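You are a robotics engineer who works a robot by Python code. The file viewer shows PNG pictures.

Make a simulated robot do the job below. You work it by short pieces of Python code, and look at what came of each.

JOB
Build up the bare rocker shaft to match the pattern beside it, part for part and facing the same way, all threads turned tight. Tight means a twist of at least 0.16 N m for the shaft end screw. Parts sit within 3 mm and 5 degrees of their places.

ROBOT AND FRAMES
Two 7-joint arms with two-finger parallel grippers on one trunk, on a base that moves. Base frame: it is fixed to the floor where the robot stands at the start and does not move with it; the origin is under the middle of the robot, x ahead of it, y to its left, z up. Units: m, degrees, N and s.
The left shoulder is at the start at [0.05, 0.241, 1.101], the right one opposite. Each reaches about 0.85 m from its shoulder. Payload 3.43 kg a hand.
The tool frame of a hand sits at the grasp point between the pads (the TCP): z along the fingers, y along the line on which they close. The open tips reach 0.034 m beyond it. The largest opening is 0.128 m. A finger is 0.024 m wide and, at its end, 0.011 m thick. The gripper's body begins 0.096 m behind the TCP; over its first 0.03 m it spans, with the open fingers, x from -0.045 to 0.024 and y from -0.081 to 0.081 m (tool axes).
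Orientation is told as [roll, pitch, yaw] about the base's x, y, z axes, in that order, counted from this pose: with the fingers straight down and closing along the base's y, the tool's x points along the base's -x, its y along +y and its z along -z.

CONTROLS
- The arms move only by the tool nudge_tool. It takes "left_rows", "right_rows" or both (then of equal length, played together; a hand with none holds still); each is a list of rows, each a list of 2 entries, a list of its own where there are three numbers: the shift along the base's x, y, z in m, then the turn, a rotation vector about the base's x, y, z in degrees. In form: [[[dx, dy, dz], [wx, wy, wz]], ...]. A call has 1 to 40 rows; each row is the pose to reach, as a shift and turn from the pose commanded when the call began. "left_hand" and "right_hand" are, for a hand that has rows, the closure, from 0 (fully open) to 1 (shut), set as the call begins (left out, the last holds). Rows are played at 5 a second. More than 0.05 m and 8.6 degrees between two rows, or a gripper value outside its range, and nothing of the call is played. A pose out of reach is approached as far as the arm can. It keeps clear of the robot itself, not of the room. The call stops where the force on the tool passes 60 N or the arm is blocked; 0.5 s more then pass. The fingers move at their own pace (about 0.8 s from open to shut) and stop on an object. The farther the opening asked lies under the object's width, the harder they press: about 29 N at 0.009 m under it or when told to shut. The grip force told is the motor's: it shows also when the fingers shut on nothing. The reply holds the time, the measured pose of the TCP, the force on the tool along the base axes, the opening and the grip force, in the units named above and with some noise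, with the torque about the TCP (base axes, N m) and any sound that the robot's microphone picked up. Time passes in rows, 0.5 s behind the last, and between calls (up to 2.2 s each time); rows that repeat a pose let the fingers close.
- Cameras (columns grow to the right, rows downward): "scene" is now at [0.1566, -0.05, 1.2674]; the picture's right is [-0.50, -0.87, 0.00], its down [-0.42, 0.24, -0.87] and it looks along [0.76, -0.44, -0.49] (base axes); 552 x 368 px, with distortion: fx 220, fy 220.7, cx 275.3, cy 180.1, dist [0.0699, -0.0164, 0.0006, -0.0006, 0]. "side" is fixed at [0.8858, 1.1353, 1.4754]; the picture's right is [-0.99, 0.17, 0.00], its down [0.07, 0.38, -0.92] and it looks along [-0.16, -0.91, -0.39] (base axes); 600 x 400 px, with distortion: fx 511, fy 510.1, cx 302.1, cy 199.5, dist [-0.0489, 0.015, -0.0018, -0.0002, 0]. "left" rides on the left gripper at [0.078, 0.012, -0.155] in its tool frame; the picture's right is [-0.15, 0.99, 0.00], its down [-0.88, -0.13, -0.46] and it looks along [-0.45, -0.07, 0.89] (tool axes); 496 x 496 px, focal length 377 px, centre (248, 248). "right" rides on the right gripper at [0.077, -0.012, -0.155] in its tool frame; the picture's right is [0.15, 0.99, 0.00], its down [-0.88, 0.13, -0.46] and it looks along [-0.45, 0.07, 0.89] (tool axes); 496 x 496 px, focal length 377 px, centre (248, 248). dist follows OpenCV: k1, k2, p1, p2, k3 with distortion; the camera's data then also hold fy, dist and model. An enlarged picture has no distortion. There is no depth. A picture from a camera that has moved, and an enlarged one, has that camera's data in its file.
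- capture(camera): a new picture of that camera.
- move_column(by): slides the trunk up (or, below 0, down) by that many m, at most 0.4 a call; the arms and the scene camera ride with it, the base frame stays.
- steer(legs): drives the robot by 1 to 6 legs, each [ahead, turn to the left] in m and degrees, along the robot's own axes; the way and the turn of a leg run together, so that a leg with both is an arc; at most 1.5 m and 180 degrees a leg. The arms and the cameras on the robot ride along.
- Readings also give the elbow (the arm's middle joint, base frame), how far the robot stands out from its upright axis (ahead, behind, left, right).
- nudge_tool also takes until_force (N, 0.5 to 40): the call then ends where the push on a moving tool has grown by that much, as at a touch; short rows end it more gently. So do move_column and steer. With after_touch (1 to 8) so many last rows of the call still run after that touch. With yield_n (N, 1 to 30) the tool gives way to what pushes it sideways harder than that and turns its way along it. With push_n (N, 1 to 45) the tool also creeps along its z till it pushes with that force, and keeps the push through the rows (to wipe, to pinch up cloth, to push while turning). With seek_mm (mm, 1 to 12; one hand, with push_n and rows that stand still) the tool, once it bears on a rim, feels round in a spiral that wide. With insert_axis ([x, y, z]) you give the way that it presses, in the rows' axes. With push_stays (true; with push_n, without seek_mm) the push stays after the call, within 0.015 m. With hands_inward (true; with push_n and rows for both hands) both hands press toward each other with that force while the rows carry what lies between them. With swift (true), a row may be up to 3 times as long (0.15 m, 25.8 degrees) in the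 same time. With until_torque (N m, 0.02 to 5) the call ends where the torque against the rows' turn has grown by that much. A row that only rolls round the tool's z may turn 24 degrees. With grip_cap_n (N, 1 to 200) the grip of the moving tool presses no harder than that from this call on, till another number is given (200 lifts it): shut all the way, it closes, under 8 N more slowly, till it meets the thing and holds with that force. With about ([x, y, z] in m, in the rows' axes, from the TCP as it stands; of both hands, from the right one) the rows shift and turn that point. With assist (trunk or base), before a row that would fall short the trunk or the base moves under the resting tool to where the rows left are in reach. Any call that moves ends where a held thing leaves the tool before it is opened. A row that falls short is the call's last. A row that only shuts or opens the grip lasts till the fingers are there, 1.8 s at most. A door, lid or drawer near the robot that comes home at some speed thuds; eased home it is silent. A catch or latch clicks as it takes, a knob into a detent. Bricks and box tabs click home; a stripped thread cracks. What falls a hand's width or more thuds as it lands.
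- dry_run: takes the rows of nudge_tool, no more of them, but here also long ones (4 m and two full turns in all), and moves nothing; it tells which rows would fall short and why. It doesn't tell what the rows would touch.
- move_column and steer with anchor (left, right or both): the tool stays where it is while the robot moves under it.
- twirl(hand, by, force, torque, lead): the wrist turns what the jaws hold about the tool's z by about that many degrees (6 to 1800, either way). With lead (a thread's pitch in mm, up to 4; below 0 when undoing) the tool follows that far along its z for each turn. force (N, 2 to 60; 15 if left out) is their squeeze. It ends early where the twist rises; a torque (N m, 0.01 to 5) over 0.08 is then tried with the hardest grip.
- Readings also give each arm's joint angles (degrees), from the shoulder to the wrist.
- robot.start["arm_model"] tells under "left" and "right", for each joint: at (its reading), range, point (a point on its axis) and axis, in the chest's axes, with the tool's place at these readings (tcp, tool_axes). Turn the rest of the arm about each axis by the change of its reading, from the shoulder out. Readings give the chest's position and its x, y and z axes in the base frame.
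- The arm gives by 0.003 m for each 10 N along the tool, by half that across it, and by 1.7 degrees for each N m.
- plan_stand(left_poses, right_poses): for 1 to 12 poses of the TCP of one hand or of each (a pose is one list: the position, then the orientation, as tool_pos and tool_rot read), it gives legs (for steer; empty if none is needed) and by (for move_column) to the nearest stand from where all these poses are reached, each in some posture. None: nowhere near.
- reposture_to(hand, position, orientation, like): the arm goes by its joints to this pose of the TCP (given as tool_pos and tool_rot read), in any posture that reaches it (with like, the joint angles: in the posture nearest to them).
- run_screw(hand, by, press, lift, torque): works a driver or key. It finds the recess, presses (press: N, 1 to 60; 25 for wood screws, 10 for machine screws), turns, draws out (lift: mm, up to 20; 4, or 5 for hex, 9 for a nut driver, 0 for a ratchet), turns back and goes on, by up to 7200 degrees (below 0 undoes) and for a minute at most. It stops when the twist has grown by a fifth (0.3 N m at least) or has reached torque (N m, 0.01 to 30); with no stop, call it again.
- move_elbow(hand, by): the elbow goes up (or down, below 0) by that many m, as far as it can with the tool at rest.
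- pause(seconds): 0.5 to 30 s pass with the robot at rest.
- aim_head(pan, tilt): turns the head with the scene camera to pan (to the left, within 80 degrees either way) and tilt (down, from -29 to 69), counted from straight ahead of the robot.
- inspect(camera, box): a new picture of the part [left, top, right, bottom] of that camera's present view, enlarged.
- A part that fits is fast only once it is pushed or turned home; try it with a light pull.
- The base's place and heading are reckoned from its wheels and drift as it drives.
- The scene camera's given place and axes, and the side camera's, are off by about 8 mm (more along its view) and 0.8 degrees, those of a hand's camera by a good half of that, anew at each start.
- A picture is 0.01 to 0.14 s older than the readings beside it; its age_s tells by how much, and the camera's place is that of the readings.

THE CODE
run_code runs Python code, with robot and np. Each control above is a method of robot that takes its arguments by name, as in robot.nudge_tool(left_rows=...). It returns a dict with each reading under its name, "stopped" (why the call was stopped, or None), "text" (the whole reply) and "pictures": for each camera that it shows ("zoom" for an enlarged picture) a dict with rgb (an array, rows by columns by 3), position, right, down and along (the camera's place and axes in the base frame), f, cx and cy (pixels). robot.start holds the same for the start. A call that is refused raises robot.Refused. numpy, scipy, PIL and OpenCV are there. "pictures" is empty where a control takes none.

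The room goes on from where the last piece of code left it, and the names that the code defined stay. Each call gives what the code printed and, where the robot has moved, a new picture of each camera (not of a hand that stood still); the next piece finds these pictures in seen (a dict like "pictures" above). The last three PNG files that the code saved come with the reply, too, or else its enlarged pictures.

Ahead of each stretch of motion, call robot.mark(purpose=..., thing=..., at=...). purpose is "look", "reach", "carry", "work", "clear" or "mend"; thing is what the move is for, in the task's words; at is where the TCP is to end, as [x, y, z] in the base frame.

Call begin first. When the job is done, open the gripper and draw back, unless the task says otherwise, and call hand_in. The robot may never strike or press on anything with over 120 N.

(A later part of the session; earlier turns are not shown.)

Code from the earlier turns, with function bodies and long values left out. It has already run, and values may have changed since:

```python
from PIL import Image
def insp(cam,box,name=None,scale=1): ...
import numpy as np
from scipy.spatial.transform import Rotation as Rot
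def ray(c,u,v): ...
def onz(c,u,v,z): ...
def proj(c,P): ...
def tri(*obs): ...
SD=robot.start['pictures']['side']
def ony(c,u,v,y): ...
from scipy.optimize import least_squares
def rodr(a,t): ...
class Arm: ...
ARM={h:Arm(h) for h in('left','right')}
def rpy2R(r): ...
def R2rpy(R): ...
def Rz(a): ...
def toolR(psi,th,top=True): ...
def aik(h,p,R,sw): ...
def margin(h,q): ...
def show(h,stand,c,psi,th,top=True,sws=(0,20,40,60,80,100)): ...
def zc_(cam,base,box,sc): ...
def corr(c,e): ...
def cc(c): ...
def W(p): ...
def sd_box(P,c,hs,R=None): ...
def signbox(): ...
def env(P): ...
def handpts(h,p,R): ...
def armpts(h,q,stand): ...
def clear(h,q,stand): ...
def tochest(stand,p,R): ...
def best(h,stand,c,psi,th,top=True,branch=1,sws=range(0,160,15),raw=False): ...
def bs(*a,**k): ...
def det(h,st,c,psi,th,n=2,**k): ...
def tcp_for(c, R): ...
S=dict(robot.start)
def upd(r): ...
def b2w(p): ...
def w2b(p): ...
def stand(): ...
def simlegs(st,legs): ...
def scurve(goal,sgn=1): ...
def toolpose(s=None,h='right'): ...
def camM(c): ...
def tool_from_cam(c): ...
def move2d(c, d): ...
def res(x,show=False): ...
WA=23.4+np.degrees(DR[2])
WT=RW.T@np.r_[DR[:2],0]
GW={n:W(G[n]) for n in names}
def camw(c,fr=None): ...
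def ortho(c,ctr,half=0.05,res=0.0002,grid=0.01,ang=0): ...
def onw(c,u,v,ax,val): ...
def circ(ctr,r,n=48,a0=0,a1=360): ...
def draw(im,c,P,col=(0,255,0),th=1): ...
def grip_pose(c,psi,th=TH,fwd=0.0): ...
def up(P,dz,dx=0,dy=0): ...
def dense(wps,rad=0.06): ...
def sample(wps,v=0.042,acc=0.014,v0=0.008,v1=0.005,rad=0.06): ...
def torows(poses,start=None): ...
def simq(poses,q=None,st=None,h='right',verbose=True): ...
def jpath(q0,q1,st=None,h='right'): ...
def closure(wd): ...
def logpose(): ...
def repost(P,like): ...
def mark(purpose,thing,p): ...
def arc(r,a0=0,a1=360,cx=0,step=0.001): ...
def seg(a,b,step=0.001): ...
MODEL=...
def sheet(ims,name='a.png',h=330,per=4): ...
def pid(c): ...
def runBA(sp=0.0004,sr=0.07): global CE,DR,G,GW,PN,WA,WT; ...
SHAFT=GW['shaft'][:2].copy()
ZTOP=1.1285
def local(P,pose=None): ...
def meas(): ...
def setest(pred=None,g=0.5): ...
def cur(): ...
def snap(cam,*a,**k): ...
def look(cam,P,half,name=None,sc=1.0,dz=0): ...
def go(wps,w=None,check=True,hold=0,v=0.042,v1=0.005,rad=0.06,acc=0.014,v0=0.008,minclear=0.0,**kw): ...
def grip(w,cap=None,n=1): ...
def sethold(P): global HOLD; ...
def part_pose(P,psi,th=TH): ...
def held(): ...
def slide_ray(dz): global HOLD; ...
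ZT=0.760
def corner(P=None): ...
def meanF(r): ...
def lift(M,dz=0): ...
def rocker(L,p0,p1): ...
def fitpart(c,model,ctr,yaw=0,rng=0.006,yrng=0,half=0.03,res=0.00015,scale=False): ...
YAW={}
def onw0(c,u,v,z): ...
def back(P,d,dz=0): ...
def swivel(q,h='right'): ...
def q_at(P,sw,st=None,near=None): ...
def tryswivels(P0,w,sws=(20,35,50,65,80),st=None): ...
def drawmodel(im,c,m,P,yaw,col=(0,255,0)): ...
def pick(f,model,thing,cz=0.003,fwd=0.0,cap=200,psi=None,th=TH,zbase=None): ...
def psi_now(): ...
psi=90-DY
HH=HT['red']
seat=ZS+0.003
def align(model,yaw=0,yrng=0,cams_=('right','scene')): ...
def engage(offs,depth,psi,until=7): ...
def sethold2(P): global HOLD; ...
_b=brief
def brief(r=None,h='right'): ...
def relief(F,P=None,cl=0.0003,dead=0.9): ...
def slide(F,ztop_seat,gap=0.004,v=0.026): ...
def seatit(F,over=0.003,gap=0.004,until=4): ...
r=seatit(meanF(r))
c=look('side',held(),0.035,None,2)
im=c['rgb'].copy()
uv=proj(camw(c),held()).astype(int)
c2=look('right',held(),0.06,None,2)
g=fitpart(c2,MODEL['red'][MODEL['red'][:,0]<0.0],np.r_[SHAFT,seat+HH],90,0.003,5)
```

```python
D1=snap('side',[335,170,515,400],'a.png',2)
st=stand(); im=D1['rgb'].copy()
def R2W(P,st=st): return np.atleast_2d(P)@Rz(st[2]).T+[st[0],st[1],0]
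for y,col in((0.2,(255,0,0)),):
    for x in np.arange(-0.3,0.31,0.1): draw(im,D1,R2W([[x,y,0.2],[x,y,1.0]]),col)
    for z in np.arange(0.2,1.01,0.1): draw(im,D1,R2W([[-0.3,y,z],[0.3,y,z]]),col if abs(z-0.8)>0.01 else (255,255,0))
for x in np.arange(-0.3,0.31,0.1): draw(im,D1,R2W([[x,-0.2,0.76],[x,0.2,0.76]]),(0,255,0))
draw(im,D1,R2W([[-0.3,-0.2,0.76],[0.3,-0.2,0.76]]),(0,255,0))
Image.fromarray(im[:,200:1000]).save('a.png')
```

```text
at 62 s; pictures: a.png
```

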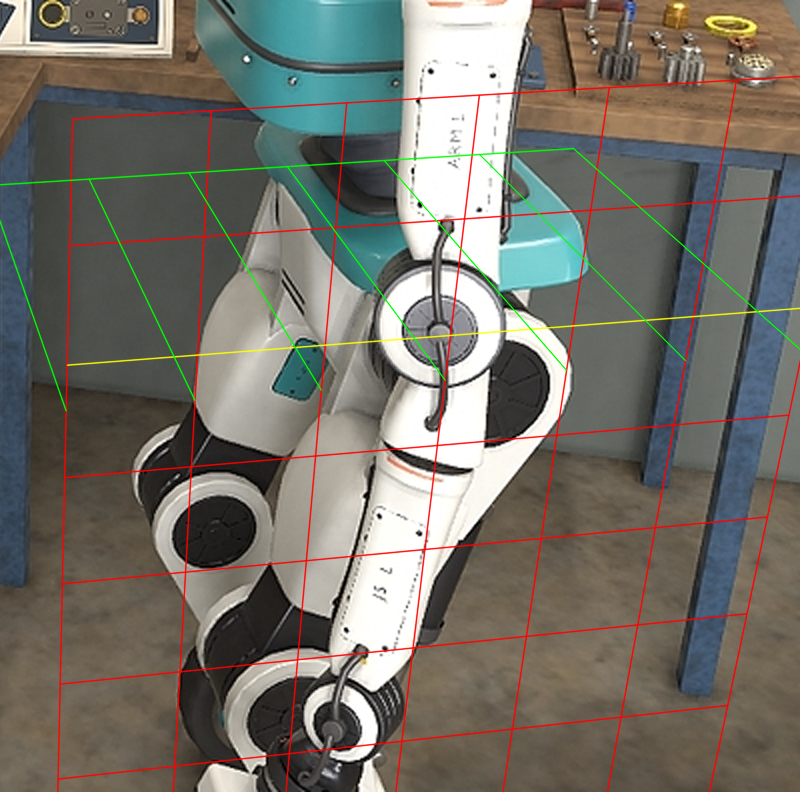

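```python
def rect(x0,x1,y0,y1): return np.array([[x,y] for x in np.linspace(x0,x1,5) for y in(y0,y1)]+[[x,y] for y in np.linspace(y0,y1,7) for x in(x0,x1)])
HIP=rect(-0.11,0.105,-0.21,0.21); FOOT=rect(-0.28,0.23,-0.25,0.25); LEGS=np.array([[0.765,-0.45],[0.763,0.415],[-0.12,-0.45]])
def bodyclear(path):
    m=9
    for x,y,h in path:
        R2=np.array([[np.cos(np.radians(h)),-np.sin(np.radians(h))],[np.sin(np.radians(h)),np.cos(np.radians(h))]])
        P=HIP@R2.T+[x,y]; A=R2@[0.115,0.33]+[x,y]; Hd=R2@[0.21,0.36]+[x,y]
        Q=np.abs((LEGS-[x,y])@R2-[-0.025,0])-[0.255,0.25]
        m=min(m,0.734-P[:,0].max(),P[:,1].min()+0.411,0.734-A[0]-0.05,np.linalg.norm(LEGS-Hd,axis=1).min()-0.13,np.linalg.norm(np.maximum(Q,0),axis=1).min()-0.03)
    return m
def plandrive(goal,inits,cmin=0.045,st=None):
    st=st or stand(); bestv=None
    for v0 in inits:
        v0=np.array(v0,float).ravel(); n=len(v0)//2
        def f(v):
            L=v.reshape(-1,2); p=simlegs(st,L); e=p[-1]-goal
            cl=[max(0,cmin-bodyclear(p[i:i+1])) for i in range(0,len(p),4)]
            return np.r_[e[0]*100,e[1]*100,e[2]*.5,np.array(cl)*30,L[:,0]*0.6,L[:,1]*0.0022]
        s=least_squares(f,v0,x_scale=np.tile([1,200],n),max_nfev=40)
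        if bestv is None or s.cost<bestv.cost: bestv=s
    L=[[round(float(a),3),round(float(b),1)] for a,b in bestv.x.reshape(-1,2)]; p=simlegs(st,L); print('legs',L,'end',p[-1],'clear',round(bodyclear(p),3)); return L
CST=(0.555,-0.145,10)
legsC=plandrive(CST,[[[-0.2,35],[0.05,-55],[0.25,10]],[[0.0,-50],[0.2,0],[0.05,38]]]); print(simlegs(stand(),legsC)[::10])
def carryover(P,stA,stB):  # pose given at stand A -> same arm pose at stand B
    p,R=tochest(stA,*P); return Rz(stB[2])@p+[stB[0],stB[1],stB[3]],Rz(stB[2])@R
stC=CST+(1.191,)
LOOKC=(np.array([0.86,-0.69,1.14]),toolR(-5,10,False)); LM=carryover(LOOKC,stC,stand()); print(LM[0])
P0=cur(); w=[back(P0,0.035,0.04)+(0.02,),grip_pose((0.89,-0.06,0.97),70,32)+(0.08,),grip_pose((0.90,-0.27,1.09),35,20)+(0.1,),LM]
Qs=simq(sample([P0]+w)); print(np.round(Qs[::3]),swivel(Qs[-1]))
for nm,G_ in(('blue3',grip_pose((1.11,-0.68,ZT+.003),0,0)),('blue3b',grip_pose((1.11,-0.68,ZT+.003),-90,0)),('pedC',grip_pose((1.155,-0.81,ZT+.003),-10,30)),('pedB',grip_pose((0.79,-0.72,ZT+.003),0,0))):
    print(nm,end=' '); Q2=simq(sample([LOOKC,(np.r_[G_[0][:2],1.10],G_[1],0.08),G_]),Qs[-1],stC)
```

```text
legs [[-0.093, -38.1], [-0.002, -45.0], [0.331, 70.9]] end [ 0.5541 -0.145   9.9066] clear 0.029
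[[  0.3668  -0.0075  22.1066]
 [  0.3217  -0.0176   3.0566]
 [  0.2757  -0.0124 -15.9934]
 [  0.2748  -0.0119 -38.4934]
 [  0.2741  -0.0112 -60.9934]
 [  0.3927  -0.1228 -25.5434]
 [  0.5541  -0.145    9.9066]]
[ 0.7793 -0.4764  1.1399]
sim n 20 err 0.0 qend [  92.  116.  -56.  106.   99. -115.    6.] margin 0 {'shaft': 0.039}
[[  69.   54.  -95.  105.   86.  -34.  -21.]
 [  78.   68.  -92.  116.   89.  -45.  -14.]
 [  90.   79.  -86.  121.   94.  -63.   -3.]
 [  99.   88.  -79.  118.   99.  -82.    5.]
 [ 105.   95.  -73.  113.   99. -101.   11.]
 [ 108.  106.  -68.  110.   98. -115.   11.]
 [  93.  115.  -56.  106.   99. -115.    7.]] 64.88360033061764
blue3 sim n 16 err 0.0 qend [ 68.  64. -88.  46.  96. -70.  -9.] margin 0 {'sign': 0.049}
blue3b sim n 21 err 0.0885 qend [-66. 132.  -7.  56. 160. -38.  70.] margin 0 {'wall': 0.081, 'sign': 0.066}
pedC sim n 17 err 0.0 qend [ 50.  68. -72.  32. 114. -41. -29.] margin 2 {'wall': 0.054, 'sign': 0.036}
pedB sim n 12 err 0.0 qend [ 100.  128. -122.  104.   77.  -68.   -9.] margin 0 {'sign': 0.056}
at 62 s; pictures: none, as the robot has not moved
```

```python
def detp(nm,P,st,n=2,sws=range(30,175,10)):
    out=[]
    for sw in sws:
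        for q in aik('right',*tochest(st,*P),sw):
            if q[5]>0: continue
            cl=clear('right',q,st); cl.pop('bench'); k=min(cl,key=cl.get); out.append((min(margin('right',q),q[3]-5,cl[k]*500),sw,q,k,cl[k]))
    out.sort(key=lambda a:-a[0])
    for o in out[:n]: print(nm,'sc',round(o[0]),'sw',o[1],o[2].round(0).astype(int),o[3],round(o[4],3))
    if not out: print(nm,'none')
    return out
for Z in(1.191,1.225):
    st=CST+(Z,); print(Z)
    detp('look',(np.array([0.97,-0.65,1.12]),toolR(-90,0,False)),st)
    detp('blue3',grip_pose((1.11,-0.68,ZT+.003),-90,0),st); detp('pedC',grip_pose((1.155,-0.81,ZT+.003),-10,25),st); detp('pedB',grip_pose((0.79,-0.72,ZT+.003),-60,0),st)
    detp('pedA',grip_pose((1.204,0.045,ZT+.003),85,40),st)
_f=bodyclear
legsC=plandrive(CST,[[[-0.13,-38],[0.0,-40],[0.36,66]],[[-0.2,35],[0.0,-55],[0.3,10]]],cmin=0.039); p=simlegs(stand(),legsC); print([round(bodyclear(p[i:i+1]),3) for i in range(0,61,5)])
```

```text
1.191
look sc 24 sw 110 [ 16 120 -17  91 119 -91  92] self 0.172
look sc 20 sw 120 [ 12 127 -21  91 126 -85  89] self 0.163
blue3 sc 31 sw 120 [  81   62 -116   46  112  -64   79] sign 0.069
blue3 sc 29 sw 110 [ 73  64 -99  46 102 -68  80] sign 0.059
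pedC sc 9 sw 110 [ 61  59 -86  14 123 -50 -37] sign 0.019
pedC sc 9 sw 120 [ 63  59 -98  14 134 -49 -38] sign 0.022
pedB sc 32 sw 150 [ 28 115 -90 104 110 -29  47] sign 0.064
pedB sc 31 sw 160 [  9 116 -80 104 123 -22  39] sign 0.064
pedA none
1.225
look sc 28 sw 110 [ 18 118 -21  94 116 -87  94] self 0.175
look sc 23 sw 120 [ 13 124 -24  94 123 -81  90] self 0.167
blue3 sc 34 sw 120 [  73   59 -109   39  112  -62   76] sign 0.068
blue3 sc 32 sw 110 [ 66  60 -94  39 102 -65  77] sign 0.064
pedC none
pedB sc 32 sw 140 [  53  111 -109  100   97  -35   53] sign 0.064
pedB sc 32 sw 150 [ 32 110 -96 100 106 -28  50] sign 0.064
pedA none
legs [[-0.121, -30.8], [0.03, -43.5], [0.318, 62.1]] end [ 0.5557 -0.1455  9.9066] clear 0.028
[np.float64(0.168), np.float64(0.163), np.float64(0.163), np.float64(0.151), np.float64(0.147), np.float64(0.124), np.float64(0.144), np.float64(0.112), np.float64(0.079), np.float64(0.065), np.float64(0.047), np.float64(0.043), np.float64(0.039)]
at 62 s; pictures: none, as the robot has not moved
```

```python
Dz=zc_('side',SD,[360,170,600,400],1.8)
def inrobot(c,st):
    e=dict(c); Rr=Rz(-st[2]); e.update(position=Rr@(c['position']-[st[0],st[1],st[3]]),right=Rr@c['right'],down=Rr@c['down'],along=Rr@c['along']); return e
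s0=(0,0,23.4,1.1006)
print('hip',tri((inrobot(camw(Dz),s0),1058,486),(inrobot(camw(D1),stand()),698,392)))
print('plate',tri((inrobot(camw(Dz),s0),957,402),(inrobot(camw(D1),stand()),568,290)))
for cs in[(0.595,-0.165,0),(0.58,-0.16,4)]:
  for Z in(1.191,1.225):
    st=cs+(Z,); print(st)
    detp('blue3',grip_pose((1.11,-0.68,ZT+.003),-90,0),st,1)
    for th in(20,30,40): detp('pedC%d'%th,grip_pose((1.155,-0.81,ZT+.003),-10,th),st,1)
Zk=snap('side',[238,138,262,162],'a.png',1.5)
print(proj(camw(Zk),(1.155,-0.80,0.784)))
```

```text
hip (array([-0.0269,  0.2381, -0.4104]), [0.0092, 0.0092])
plate (array([ 0.0832,  0.2355, -0.3172]), [0.0077, 0.0077])
(0.595, -0.165, 0, 1.191)
blue3 sc 39 sw 110 [  79   55 -106   54  100  -66   88] sign 0.079
pedC20 sc 19 sw 100 [ 67  52 -85  24 104 -53 -23] sign 0.044
pedC30 sc 27 sw 100 [ 57  64 -76  47  99 -39 -14] wall 0.053
pedC40 sc 29 sw 110 [ 55  71 -84  57 106 -21 -13] wall 0.058
(0.595, -0.165, 0, 1.225)
blue3 sc 41 sw 110 [  73   52 -103   48  100  -64   85] sign 0.082
pedC20 none
pedC30 sc 27 sw 100 [ 53  59 -74  39 102 -37 -20] wall 0.053
pedC40 sc 29 sw 100 [ 40  65 -63  51 100 -24 -19] wall 0.058
(0.58, -0.16, 4, 1.191)
blue3 sc 38 sw 110 [  78   59 -104   52  101  -67   86] sign 0.075
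pedC20 sc 11 sw 80 [ 61  52 -59  16  87 -57 -29] sign 0.023
pedC30 sc 27 sw 110 [ 62  68 -89  44 112 -36 -19] wall 0.053
pedC40 sc 29 sw 110 [ 47  73 -76  55 110 -22 -19] wall 0.058
(0.58, -0.16, 4, 1.225)
blue3 sc 39 sw 110 [  71   56 -100   47  100  -64   83] sign 0.078
pedC20 none
pedC30 sc 27 sw 100 [ 49  62 -69  36 105 -38 -24] wall 0.053
pedC40 sc 29 sw 120 [ 53  69 -92  48 134 -17 -35] wall 0.058
[464.742  218.1495]
at 62 s; pictures: a.png
```

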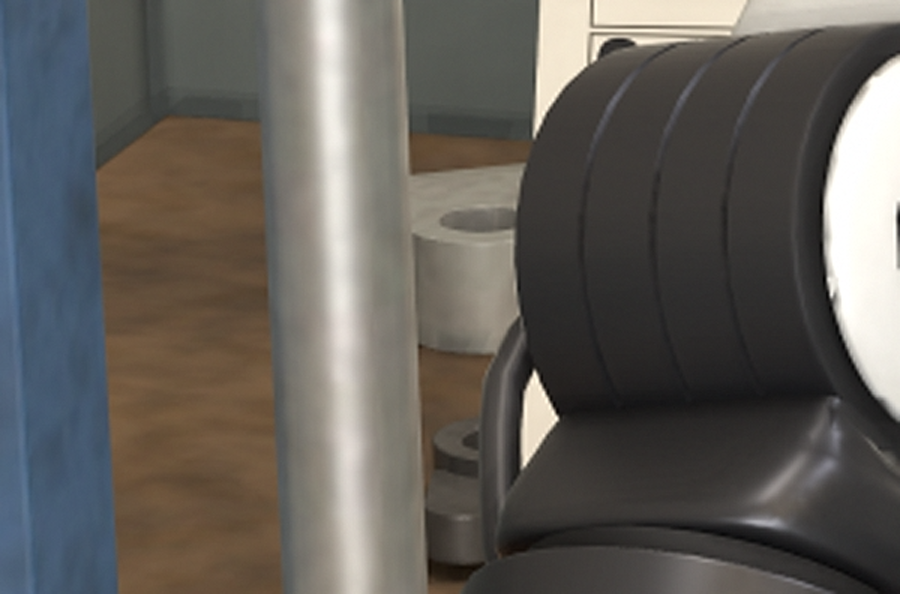

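```python
HIP=rect(-0.11,0.105,-0.235,0.235)
LARM=np.array([0.0,0.33]); LHAND=np.array([-0.04,0.37])
def bodyclear(path):
    m=9
    for x,y,h in path:
        R2=np.array([[np.cos(np.radians(h)),-np.sin(np.radians(h))],[np.sin(np.radians(h)),np.cos(np.radians(h))]])
        P=HIP@R2.T+[x,y]; A=R2@LARM+[x,y]; Hd=R2@LHAND+[x,y]
        Q=np.abs((LEGS-[x,y])@R2-[-0.025,0])-[0.255,0.22]
        m=min(m,0.734-P[:,0].max(),P[:,1].min()+0.411,0.734-A[0]-0.05,np.linalg.norm(LEGS-Hd,axis=1).min()-0.13,np.linalg.norm(np.maximum(Q,0),axis=1).min()-0.03)
    return m
CST=(0.585,-0.135,0); stC=CST+(1.191,)
legsC=plandrive(CST,[[[-0.1,-38],[0.0,-40],[0.33,56]],[[0,-70],[0.1,0],[0.2,48]]],cmin=0.042); p=simlegs(stand(),legsC); print(np.round([bodyclear(p[i:i+1]) for i in range(0,61,3)],3))
legs2=plandrive(CST,[[[0,-75],[0.26,53]]],cmin=0.042)
LOOKC=(np.array([1.08,-0.63,1.12]),toolR(-90,0,False)); LM=carryover(LOOKC,stC,stand()); print(LM[0])
P0=cur(); w=[back(P0,0.035,0.04)+(0.02,),grip_pose((0.93,-0.07,0.97),60,30)+(0.08,),LM]
Qs=simq(sample([P0]+w)); print(np.round(Qs[::4]),swivel(Qs[-1]))
for nm,G_ in(('blue3',grip_pose((1.11,-0.68,ZT+.003),-90,0)),('pedC',grip_pose((1.155,-0.81,ZT+.003),-10,35)),('pedB',grip_pose((0.79,-0.72,ZT+.003),-60,0))):
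    print(nm,end=' '); Q2=simq(sample([LOOKC,(np.r_[G_[0][:2],1.08],G_[1],0.08),G_]),Qs[-1],stC)
```

```text
legs [[-0.172, 26.6], [-0.015, -55.9], [0.371, 7.2]] end [ 0.5844 -0.1346  0.0066] clear 0.04
[0.144 0.134 0.122 0.111 0.099 0.087 0.075 0.062 0.049 0.043 0.042 0.047 0.057 0.057 0.05  0.046 0.042 0.041 0.04  0.04  0.041]
legs [[-0.165, -68.9], [0.414, 46.7]] end [ 0.5846 -0.1345 -0.0934] clear 0.034
[ 1.0117 -0.2799  1.1199]
sim n 26 err 0.0 qend [ 108.   60.  -86.   64.   90. -112.   95.] margin 3 {'shaft': 0.04}
[[  69.   54.  -95.  105.   86.  -34.  -21.]
 [  83.   70.  -90.  115.   88.  -51.   -4.]
 [  93.   74.  -86.  113.   88.  -69.   21.]
 [  98.   73.  -85.  108.   88.  -81.   46.]
 [ 102.   70.  -84.   97.   89.  -93.   67.]
 [ 105.   65.  -85.   81.   90. -104.   84.]
 [ 108.   60.  -86.   65.   90. -111.   94.]] 77.66788933175282
blue3 sim n 12 err 0.0 qend [ 72.  51. -90.  41.  94. -72.  79.] margin 5 {'wall': 0.086, 'sign': 0.039}
pedC sim n 21 err 0.0 qend [ 61.  62. -87.  37. 119. -33. -30.] margin 4 {'wall': 0.056, 'sign': 0.039}
pedB sim n 17 err 0.1005 qend [ 111.  119. -130.  104.   75.  -72.   51.] margin 0 {'sign': 0.043}
at 62 s; pictures: none, as the robot has not moved
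```

```python
LOOKC=(np.array([1.08,-0.64,1.125]),toolR(-90,8,False)); LM=carryover(LOOKC,stC,stand())
P0=cur(); w=[back(P0,0.035,0.04)+(0.02,),grip_pose((0.93,-0.07,0.97),60,30)+(0.08,),LM]
ps=sample([P0]+w); simq(ps); rr=torows(ps)
ql=np.array(S['left_joint angles']); Ax=np.array(S['chest axes']).T; pl0,Rl0=ARM['left'].fk(ql); lr=[]
for u in np.linspace(0,1,len(rr)+1)[1:]:
    s_=0.5-0.5*np.cos(np.pi*min(u*1.5,1)); p,R=ARM['left'].fk(ql+np.array([-18,0,0,0,0,0,0])*s_)
    lr.append([(Ax@(p-pl0)).round(4).tolist(),(Ax@Rot.from_matrix(R@Rl0.T).as_rotvec(degrees=True)).round(2).tolist()])
d=robot.dry_run(right_rows=rr,left_rows=lr)['text']; print(d)
if 'every row' in d:
    mark('reach','blue rocker behind the sign',LOOKC[0])
    r=upd(robot.nudge_tool(right_rows=rr,left_rows=lr)); brief(r); setest(ps[-1],0.55); print(S['left_joint angles'],S['left_tool_pos'],S['stands out'],cur()[0]-LM[0])
    c=look('side',(*SHAFT,0.80),0.035,None,2); im=c['rgb'].copy(); drawmodel(im,c,'red',np.r_[SHAFT,0.8092],90); uv=proj(camw(c),(*SHAFT,0.80)).astype(int)
    c2=look('scene',(*SHAFT,0.80),0.06,None,2); g=fitpart(c2,'red',np.r_[SHAFT,0.8092],90,0.003,5); print(g['d'],g['yaw'],g['score'])
    sheet([g['im'],im[uv[1]-180:uv[1]+180,uv[0]-180:uv[0]+180]],h=360)
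```

```text
sim n 26 err 0.0 qend [ 108.   59.  -86.   68.   83. -113.   96.] margin 2 {'shaft': 0.04}
every row is in reach
 t 68.1 F [ 0.   0.  -0.5] M [ 0.01  0.01 -0.02] w 0.0363 0.0 q [ 107   60  -84   68   82 -113   96] Z 1.1913
[-18.1, 14.1, -21.5, 14.3, -16.0, 13.7, -52.5] [0.2894, 0.215, 0.3693] [0.558, 0.28, 0.461, 0.559] [-0.     -0.0008 -0.0003]
[ 0.3167 -0.1141] 89.72662209582413 0.6553802544050423
at 68 s; pictures: scene, right, left, side, a.png
```

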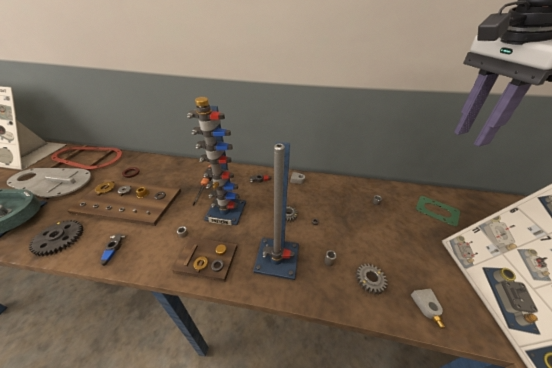

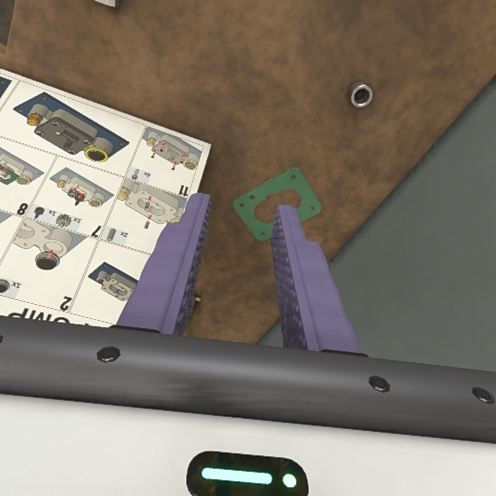

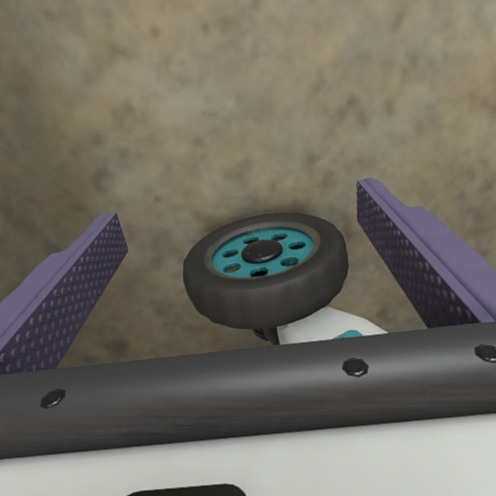

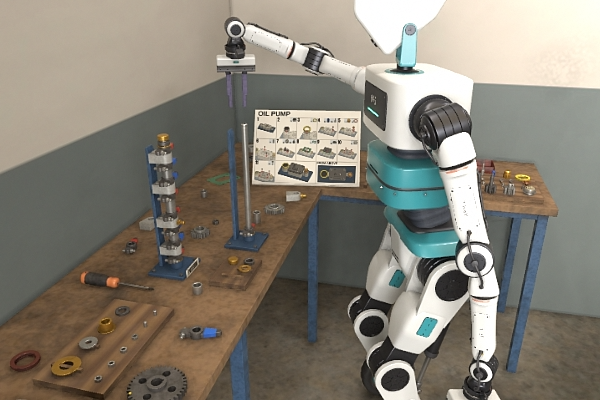

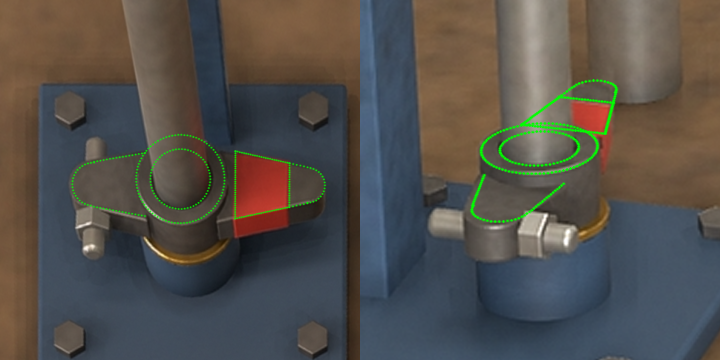

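```python
def hexa(r,a0=0):
    V=[(r*np.cos(np.radians(a0+60*i)),r*np.sin(np.radians(a0+60*i))) for i in range(7)]; return np.vstack([seg(V[i],V[i+1],0.0008) for i in range(6)])
MODEL['bolt']=hexa(0.0055); MODEL['gear']=np.vstack([arc(.0125),arc(.0180)]); MODEL['nut']=np.vstack([arc(.0052)])
LMK={'shaft':'shaft','sFL':'bolt','sFR':'bolt','sBL':'bolt','sBR':'bolt','pFR':'bolt','pBR':'bolt','gear':'gear','nut':'nut','lspacer':'spacer','spacer1':'spacer','spacer2':'spacer','collar':'collar','w2':'washer','pedoil':'hubp'}
MODEL['hubp']=MODEL['ped'].copy(); M_=MODEL['hubp']; R2=Rz(17)[:2,:2]; MODEL['hubp']=np.hstack([M_[:,:2]@R2.T,M_[:,2:]@R2.T])
ims=[];LP={}
for n,m in LMK.items():
    c=look('scene',GW[n],0.03,None,1); f=fitpart(c,m,GW[n],rng=0.003,half=0.014,scale=True); LP[n]=f['p']; ims.append(f['im']); print(n,f['d'].round(1),round(f['s'],2),round(f['score'],2),end=' | ')
sheet(ims,h=170,per=8)
```

```text
shaft [-0.3 -0.2] 0.95 0.99 | sFL [ 0.  -0.4] 1.02 0.77 | sFR [-0.1 -0.3] 1.03 0.77 | sBL [ 0.2 -0.4] 1.01 0.71 | sBR [-0.3 -0. ] 1.08 0.86 | pFR [0.2 0.3] 1.09 0.8 | pBR [-0.2 -0.2] 1.06 0.77 | gear [-2.3  2.4] 0.99 0.5 | nut [ 0.5 -0. ] 1.03 0.64 | lspacer [-0.9 -0.4] 1.02 0.85 | spacer1 [ 0.  -0.2] 1.03 0.89 | spacer2 [-0.2 -0.4] 1.01 0.72 | collar [-0.1  0. ] 1.01 0.9 | w2 [0.1 0.1] 1.01 0.95 | pedoil [-0.6 -0.3] 1.01 0.88 |
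at 68 s; pictures: a.png
```

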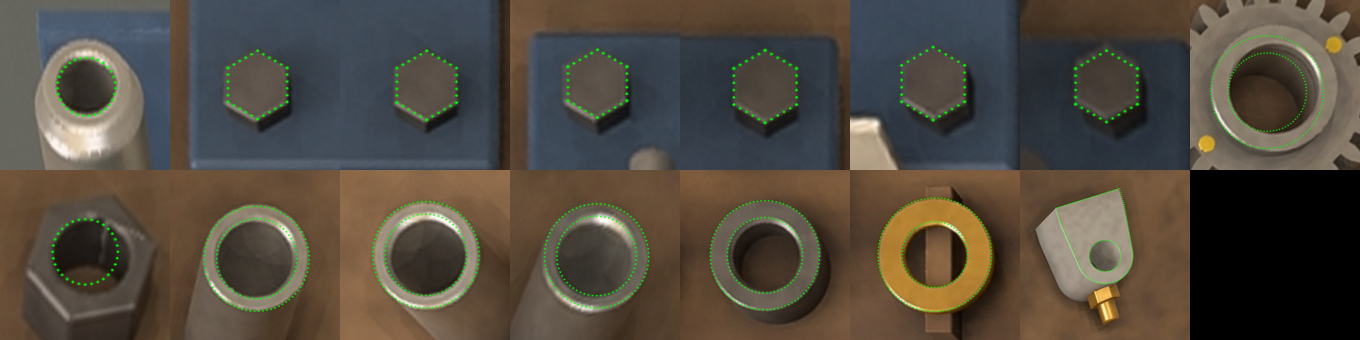

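```python
MODEL['gear']=np.vstack([arc(.0152),arc(.020)]); MODEL['bolt']=hexa(0.0057)
c=look('scene',GW['gear'],0.03); f=fitpart(c,'gear',GW['gear'],rng=0.003,scale=True); print(f['d'],f['s'],f['score']); LP['gear']=f['p']; LMK.pop('nut')
import itertools
def reloc(cam='scene',rng=0.012,use=None,apply=True):
    global WA,WT
    full=snap(cam); cw=camw(full); A=[];B=[];N=[]
    for n,m in LMK.items():
        if use and n not in use: continue
        uv=proj(cw,LP[n]); Hh,Wd=full['rgb'].shape[:2]
        if (LP[n]-cw['position'])@cw['along']<0.1 or not(12<uv[0]<Wd-12 and 12<uv[1]<Hh-12): continue
        f=fitpart(look(cam,LP[n],0.035),m,LP[n],rng=rng,half=0.014)
        if f['score']>0.55: A.append(f['p'][:2]);B.append(LP[n][:2]);N.append(n)
    A=np.array(A);B=np.array(B)
    def rigid(I):
        a=A[I]-A[I].mean(0); b=B[I]-B[I].mean(0); t=np.degrees(np.arctan2((a[:,0]*b[:,1]-a[:,1]*b[:,0]).sum(),(a*b).sum())); R2=Rz(t)[:2,:2]; T=B[I].mean(0)-R2@A[I].mean(0)
        return t,T,np.linalg.norm(A@R2.T+T-B,axis=1)
    bi=None
    for I in itertools.combinations(range(len(A)),2):
        t,T,e=rigid(list(I)); J=np.where(e<0.0015)[0]
        if abs(t)<3 and(bi is None or len(J)>len(bi)): bi=J
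    if bi is None or len(bi)<3: print('reloc failed',N); return
    t,T,e=rigid(bi); print('reloc turn',round(t,2),'shift at shaft mm',((Rz(t)[:2,:2]@SHAFT+T-SHAFT)*1000).round(1),{N[i]:round(float(e[i]*1000),1) for i in range(len(N))})
    if apply: WA+=t; WT=Rz(t)@WT+np.r_[T,0]
    print(' stand',np.round(stand(),3))
def drive(legs):
    r=upd(robot.steer(legs=legs)); brief(r); setest(); print(' stand',np.round(stand(),3)); return r
def aim(P):
    st=stand(); p=Rz(-st[2])@(np.array(P)-[st[0],st[1],st[3]])-[0.07,0,0.2]
    return upd(robot.aim_head(pan=float(np.clip(np.degrees(np.arctan2(p[1],p[0])),-80,80)),tilt=float(np.clip(np.degrees(np.arctan2(-p[2],np.hypot(*p[:2]))),-29,69))))
mark('reach','blue rocker behind the sign',LOOKC[0])
drive(legsC[:2]); reloc()
```

```text
[-0.823  -0.0672] 0.9816897068586306 0.7599618230120724
 t 72.4 F [-0.5  0.1  0.8] M [ 0.04 -0.02  0.01] w 0.0363 0.0 q [ 107   60  -84   68   82 -113   96] Z 1.1908
 stand [ 0.218 -0.11  -6.893  1.191]
reloc turn -0.19 shift at shaft mm [ 0.2 -3.3] {'shaft': 0.4, 'sFL': 0.3, 'sFR': 0.4, 'sBL': 0.2, 'sBR': 0.2, 'pFR': 0.8, 'pBR': 0.2, 'gear': 0.2, 'lspacer': 0.4, 'spacer2': 1.7, 'collar': 0.6, 'w2': 0.6, 'pedoil': 0.6}
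 stand [ 0.218 -0.111 -7.08   1.191]
at 72 s; pictures: scene, right, left, side, 269_zoom.png, 271_zoom.png, 273_zoom.png
```

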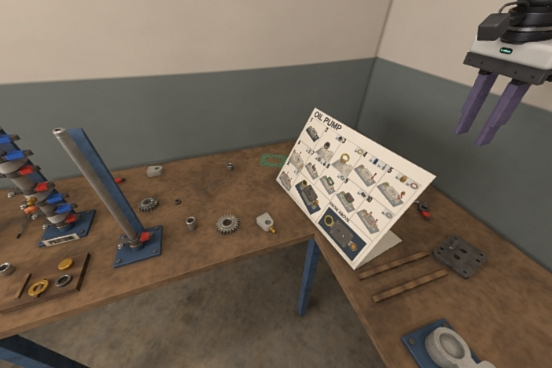

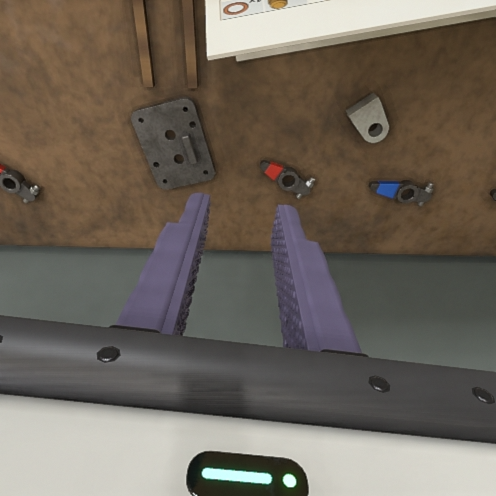

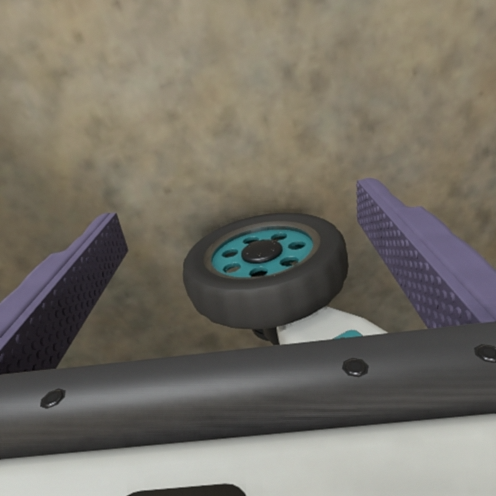

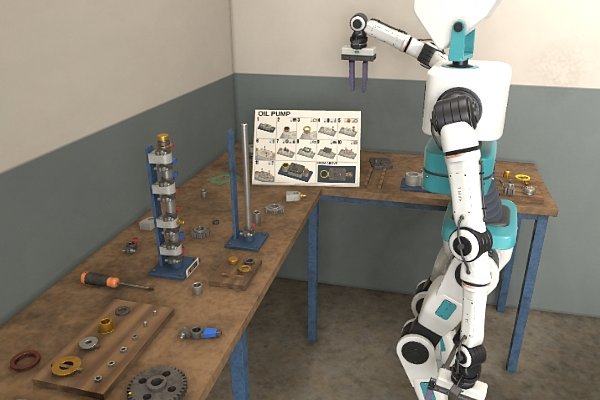

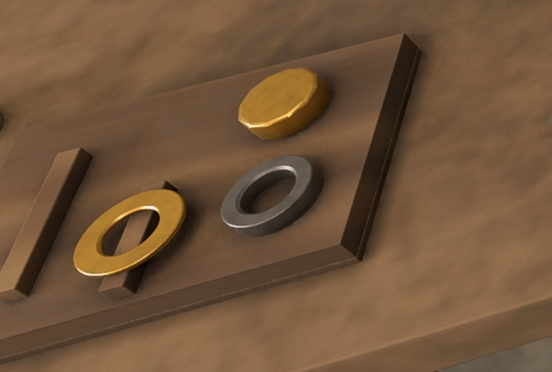

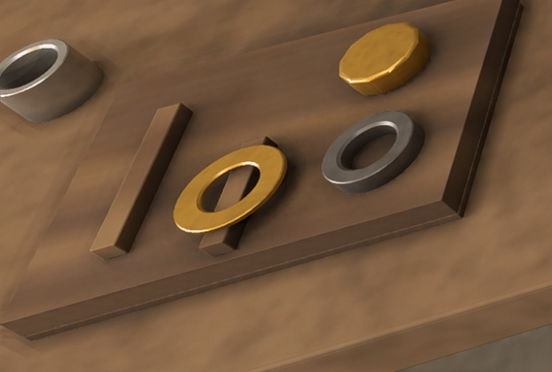

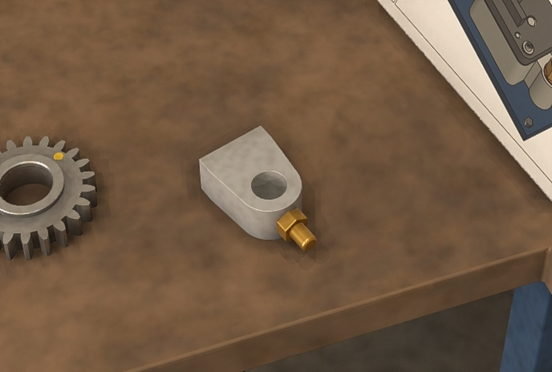

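```python
full=snap('right'); ims=[]
for n,uv,m,z,y in[('redC',(290,180),'red',.778,-32),('redD',(10,183),'red',.778,-48),('blue2',(409,193),'blue',.778,-5),('pedB',(375,128),'ped',.784,120)]:
    P=onw(full,*uv,2,z); c=look('right',P,0.07,None,1.5); f=fitpart(c,m,P,y,0.004,12 if m!='ped' else 25); GW[n]=f['p']; YAW[n]=f['yaw']; print(n,f['p'],round(f['yaw'],1),round(f['score'],2)); ims.append(f['im'])
print('edge thing',onw(full,492,195,2,.775),'sign top',onw(full,207,57,2,1.025),onw(full,495,22,2,1.025),'foot',onw(full,237,62,2,.762))
sheet(ims,h=280)
```

```text
redC [ 0.702  -0.7983  0.778 ] -29.8 0.75
redD [ 0.2951 -0.8122  0.778 ] -46.6 0.43
blue2 [ 0.8767 -0.8148  0.778 ] -9.3 0.72
pedB [ 0.808  -0.7207  0.784 ] 126.0 0.98
edge thing [ 0.9995 -0.8143  0.775 ] sign top [ 0.6205 -0.605   1.025 ] [ 0.785  -0.5842  1.025 ] foot [ 0.6275 -0.6472  0.762 ]
at 72 s; pictures: a.png
```

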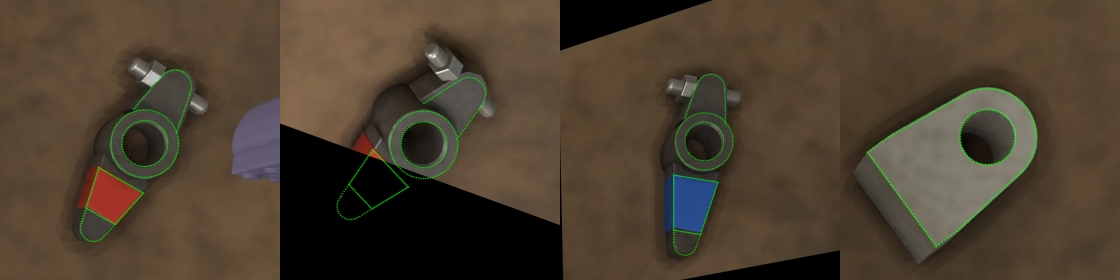

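```python
def blank(): Image.new('RGB',(8,8)).save('a.png')
print(bodyclear(simlegs(stand(),[[0.366,7.0]])))
drive([[0.366,7.0]]); reloc(); print(cur()[0],bodyclear([stand()[:3]]))
full=snap('right',None,'a.png',1.6)
```

```text
0.04050104329928672
 t 74.8 F [-0.7  0.3  1. ] M [ 0.02 -0.   -0.04] w 0.0363 0.0 q [ 107   60  -84   68   82 -113   96] Z 1.1908
 stand [ 0.583 -0.134 -0.08   1.191]
reloc failed ['pBR', 'spacer2']
[ 1.0744 -0.6425  1.1241] 0.042224101304017936
at 75 s; pictures: scene, right, left, side, a.png
```

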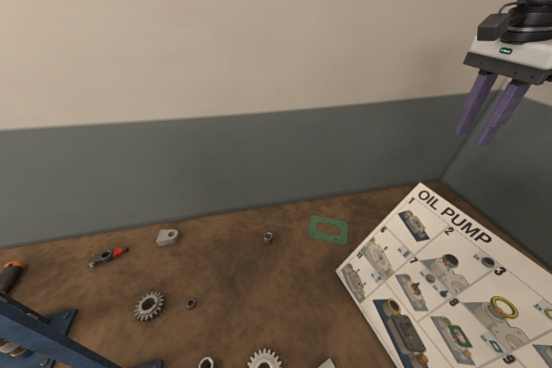

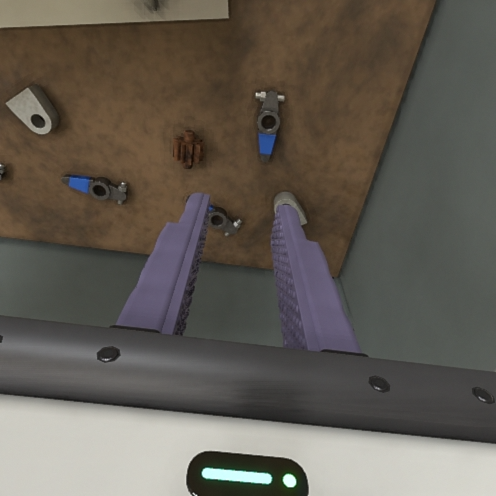

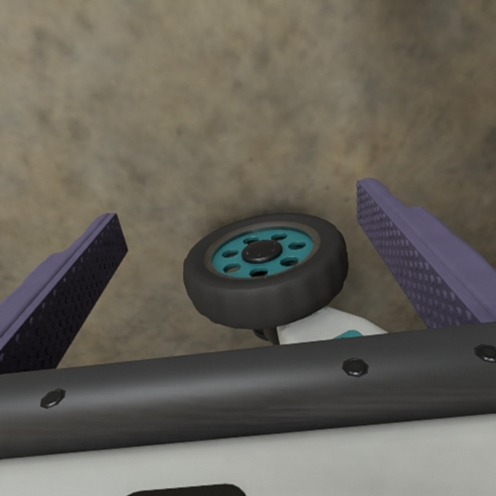

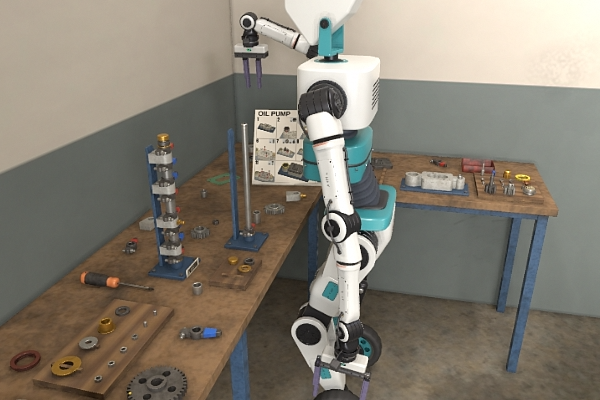

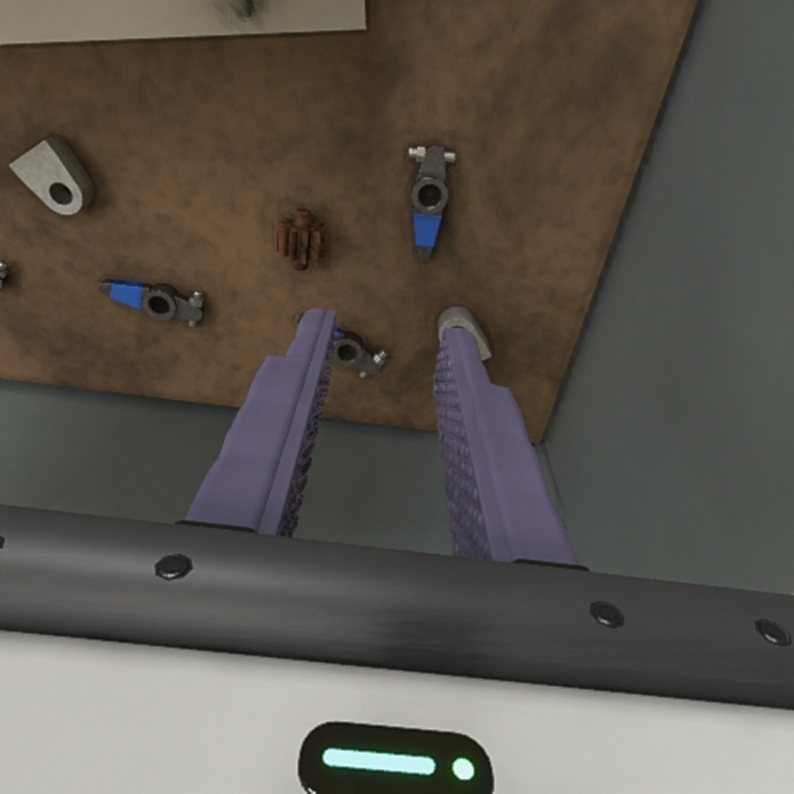

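```python
full=snap('right'); ims=[]
for n,uv,m,z,y,yr in[('blue3',(268,121),'blue',.778,90,12),('blue2',(100,190),'blue',.778,-9,6),('pedB',(37,121),'ped',.784,126,6),('blue4',(216,220),'blue',.778,-28,14),('pedC',(287,208),'ped',.784,-90,25)]:
    P=onw(full,*uv,2,z); c=look('right',P,0.07,None,1.5); f=fitpart(c,m,P,y,0.005,yr); print(n,f['p'],round(f['yaw'],1),round(f['score'],2),GW.get(n)); GW[n]=f['p']; YAW[n]=f['yaw']; ims.append(f['im'])
print('rusty',onw(full,188,150,2,.775),'corner',onw(full,338,276,2,.76),'wall1',onw(full,435,2,2,.76),'wall2',onw(full,2,237,2,.76),'foot',onw(full,229,18,2,.762))
sheet(ims,h=280,per=5)
```

```text
blue3 [ 1.104  -0.6807  0.778 ] 94.5 0.73 None
blue2 [ 0.8756 -0.814   0.778 ] -9.1 0.67 [ 0.8767 -0.8148  0.778 ]
pedB [ 0.8058 -0.7197  0.784 ] 125.8 0.98 [ 0.808  -0.7207  0.784 ]
blue4 [ 1.0503 -0.8401  0.778 ] -32.9 0.49 None
pedC [ 1.1497 -0.8008  0.784 ] -72.3 0.49 None
rusty [ 1.0008 -0.7345  0.775 ] corner [ 1.2703 -0.9324  0.76  ] wall1 [ 1.2711 -0.5257  0.76  ] wall2 [ 0.6981 -0.934   0.76  ] foot [ 1.0398 -0.5729  0.762 ]
at 75 s; pictures: a.png
```

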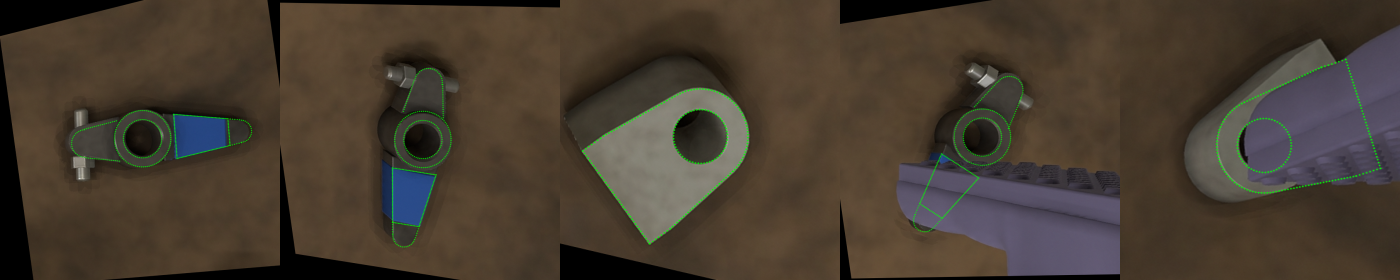

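```python
YAW['pedC']=-62
def hi(P,z): return np.r_[P[0][:2],z],P[1]
def over(A,B,z=1.13,r=0.07,mid=None): return [hi(A,z)+(r,)]+([mid] if mid else [])+[hi(B,z)+(r,),B]
G3=grip_pose((*GW['blue3'][:2],ZT+.003),YAW['blue3']-180,0); R1=grip_pose((1.03,-0.16,ZT+.003),-90,0)
G4=grip_pose((*GW['blue4'][:2],ZT+.003),YAW['blue4'],32); R2_=grip_pose((0.955,-0.16,ZT+.003),75,32)
GPB=grip_pose((*GW['pedB'][:2],ZT+.003),YAW['pedB'],0); P1_=grip_pose((0.96,-0.29,ZT+.003),20,0)
GPC=grip_pose((*GW['pedC'][:2],ZT+.003),YAW['pedC'],40)
q=None
def run(nm,A,w):
    global q
    print(nm,end=' '); Qs=simq(sample([A]+w),q); q=Qs[-1]; return Qs
run('to blue3',cur(),[hi(G3,1.03)+(0.05,),G3])
run('R1',G3,[hi(G3,0.9)+(0.05,),(np.array([1.15,-0.50,0.93]),G3[1],0.07),hi(R1,0.9)+(0.05,),R1])
run('to blue4',R1,over(R1,G4,1.13))
run('R2',G4,over(G4,R2_,1.13))
run('to pedB',R2_,over(R2_,GPB,1.12))
run('P1',GPB,over(GPB,P1_,1.12))
run('to pedC',P1_,over(P1_,GPC,1.12))
for nm,G_ in(('b3',G3),('b4',G4),('pB',GPB),('pC',GPC)): detp(nm,G_,stand(),2)
```

```text
to blue3 sim n 11 err 0.0 qend [ 70.  52. -87.  42.  91. -73.  75.] margin 4 {'wall': 0.09, 'sign': 0.036}
R1 sim n 21 err 0.0 qend [ 73.  14. -96.  84.  74. -79. 162.] margin 8 {'wall': 0.054, 'sign': 0.021, 'self': 0.075}
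to blue4 sim n 34 err 0.0 qend [  70.   79. -105.   66.   83.  -27.   31.] margin 0 {'wall': 0.048, 'sign': 0.069, 'self': 0.077}
R2 sim n 34 err 0.0 qend [  67.   42. -103.  116.   57.  -42.    8.] margin 15 {'wall': 0.048, 'sign': -0.002}
to pedB sim n 31 err 0.0 qend [  70.  106. -106.  101.   88.  -54. -131.] margin 0 {'sign': 0.005}
P1 sim n 31 err 0.0465 qend [-66. 147.  32. 120.  85. -35.  59.] margin 0 {'sign': 0.062}
to pedC sim n 30 err 0.1663 qend [-66. 142.  -7.  62.  77. -25. 121.] margin 0 {'wall': 0.081, 'sign': 0.072}
b3 sc 30 sw 120 [  83   50 -117   42  113  -65   73] sign 0.064
b3 sc 27 sw 110 [  77   52 -104   42  103  -68   74] sign 0.053
b4 sc 24 sw 100 [ 23  76 -43  66  71 -37  26] wall 0.048
b4 sc 24 sw 110 [ 44  79 -73  66  77 -32  29] wall 0.048
pB sc 41 sw 130 [  39  106  -83  102   96  -45 -131] sign 0.085
pB sc 41 sw 120 [  67  106 -104  102   89  -53 -131] sign 0.081
pC sc 19 sw 120 [  76   54 -115   53   57  -45   90] sign 0.038
pC sc 18 sw 130 [  83   52 -129   53   63  -41   94] sign 0.041
at 75 s; pictures: none, as the robot has not moved
```

```python
def elbz(q): return ARM['right'].fk(np.array(q,float),True)[2][3][2]
for sw in(105,120,135):
    q=q_at(cur(),sw); print('sw',sw,q.round(0),'elbow up',round(elbz(q)-elbz(S['right_joint angles']),3))
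    run(' to blue3',cur(),[hi(G3,1.03)+(0.05,),G3])
    R1=grip_pose((1.035,-0.17,ZT+.003),-88,0)
    run(' R1',G3,[hi(G3,1.0)+(0.08,),(np.array([1.13,-0.48,1.04]),G3[1],0.08),hi(R1,0.96)+(0.08,),R1])
    run(' to blue4',R1,[hi(R1,0.98)+(0.08,),(np.array([1.10,-0.50,1.11]),toolR(-60,15,False),0.1),hi(G4,1.06)+(0.1,),G4])
    R2_=grip_pose((0.96,-0.15,ZT+.003),60,32)
    run(' R2',G4,[hi(G4,1.08)+(0.08,),(np.array([1.06,-0.5,1.13]),toolR(10,32,False),0.1),hi(R2_,1.08)+(0.1,),R2_])
```

```text
sw 105 [ 134.   55. -131.   68.  105.  -97.   95.] elbow up 0.071
 to blue3 sim n 11 err 0.0 qend [  86.   49. -127.   42.  120.  -62.   72.] margin 16 {'wall': 0.09, 'sign': 0.058}
 R1 sim n 24 err 0.0 qend [  97.    5. -131.   84.  104.  -51.  159.] margin 13 {'wall': 0.071, 'sign': 0.059, 'self': 0.064}
 to blue4 sim n 29 err 0.0 qend [  99.   74. -147.   66.   96.  -19.   31.] margin 0 {'wall': 0.048, 'self': 0.064}
 R2 sim n 32 err 0.0 qend [  88.   29. -128.  119.   32.  -36.   62.] margin 0 {'wall': 0.048, 'sign': 0.077}
sw 120 [-37. 131.  30.  68. 117. -89.  92.] elbow up 0.107
 to blue3 sim n 11 err 0.0448 qend [-66. 142.  -4.  69. 164. -33.  60.] margin 0 {'wall': 0.09, 'sign': 0.037}
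 R1 sim n 24 err 0.1308 qend [-66. 147.  40. 116.  91. -30. 163.] margin 0 {'wall': 0.071, 'sign': 0.038}
 to blue4 sim n 29 err 0.1228 qend [-66. 116.   1.  69. 126.  -6.  19.] margin 0 {'wall': 0.048}
 R2 sim n 32 err 0.0881 qend [-66. 147.  30. 128.  26. -15.  76.] margin 0 {'wall': 0.048}
sw 135 [-33. 139.  14.  68. 129. -82.  88.] elbow up 0.137
 to blue3 sim n 11 err 0.0448 qend [-66. 142.  -4.  69. 164. -33.  60.] margin 0 {'wall': 0.09, 'sign': 0.037}
 R1 sim n 24 err 0.1308 qend [-66. 147.  40. 116.  91. -30. 163.] margin 0 {'wall': 0.071, 'sign': 0.038}
 to blue4 sim n 29 err 0.1228 qend [-66. 116.   1.  69. 126.  -6.  19.] margin 0 {'wall': 0.048}
 R2 sim n 32 err 0.0881 qend [-66. 147.  30. 128.  26. -15.  76.] margin 0 {'wall': 0.048}
at 75 s; pictures: none, as the robot has not moved
```

```python
def elbow(by):
    P=cur(); r=upd(robot.move_elbow(hand='right',by=by)); brief(r); setest(P,0.5); print('  swivel',round(swivel(S['right_joint angles'])))
mark('reach','blue rocker behind the sign',G3[0])
elbow(0.05)
r=go([hi(G3,1.0)+(0.06,),up(G3,0.05)],w=0.046,v=0.036,minclear=0.03)
def find(n,m,yr=6,rng=0.006,half=0.065):
    c=look('right',GW[n],half,None,2); f=fitpart(c,m,GW[n],YAW.get(n,0),rng,yr); print(n,f['p'],'d',f['d'].round(1),'yaw',round(f['yaw'],1),'score',round(f['score'],2)); sheet([f['im']],h=330); return f
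f=find('blue3','blue'); ims=[f['im']]
for n,m,yr in(('pedC','ped',15),('blue4','blue',8)):
    g=find(n,m,yr); ims.append(g['im'])
    if g['score']>0.6: GW[n]=g['p']; YAW[n]=g['yaw']
sheet(ims,h=300)
```

```text
t 76.0 F [-0.8  0.3  0.4] M [0.03 0.   0.  ] w 0.0363 0.1 q [ 126   58 -115   68   97 -103   96] Z 1.1905
  swivel 95
sim n 11 err 0.0 qend [  89.   55. -116.   49.  108.  -70.   76.] margin 13 {'wall': 0.09, 'sign': 0.057}
 t 78.7 F [-0.5  0.1 -0.3] M [-0.04 -0.02  0.01] w 0.0455 0.0 q [  89   54 -115   48  107  -70   76] Z 1.1906
  off mm [ 0.7 -1.4  0.5] deg [-0.1 -0.  -0.1]
blue3 [ 1.1036 -0.6789  0.778 ] d [-0.4  1.7] yaw 94.4 score 0.71
pedC [ 1.1494 -0.799   0.784 ] d [-0.3  1.8] yaw -52.9 score 0.29
blue4 [ 1.0498 -0.838   0.778 ] d [-0.5  2.1] yaw -40.5 score 0.2
at 79 s; pictures: scene, right, side, a.png
```

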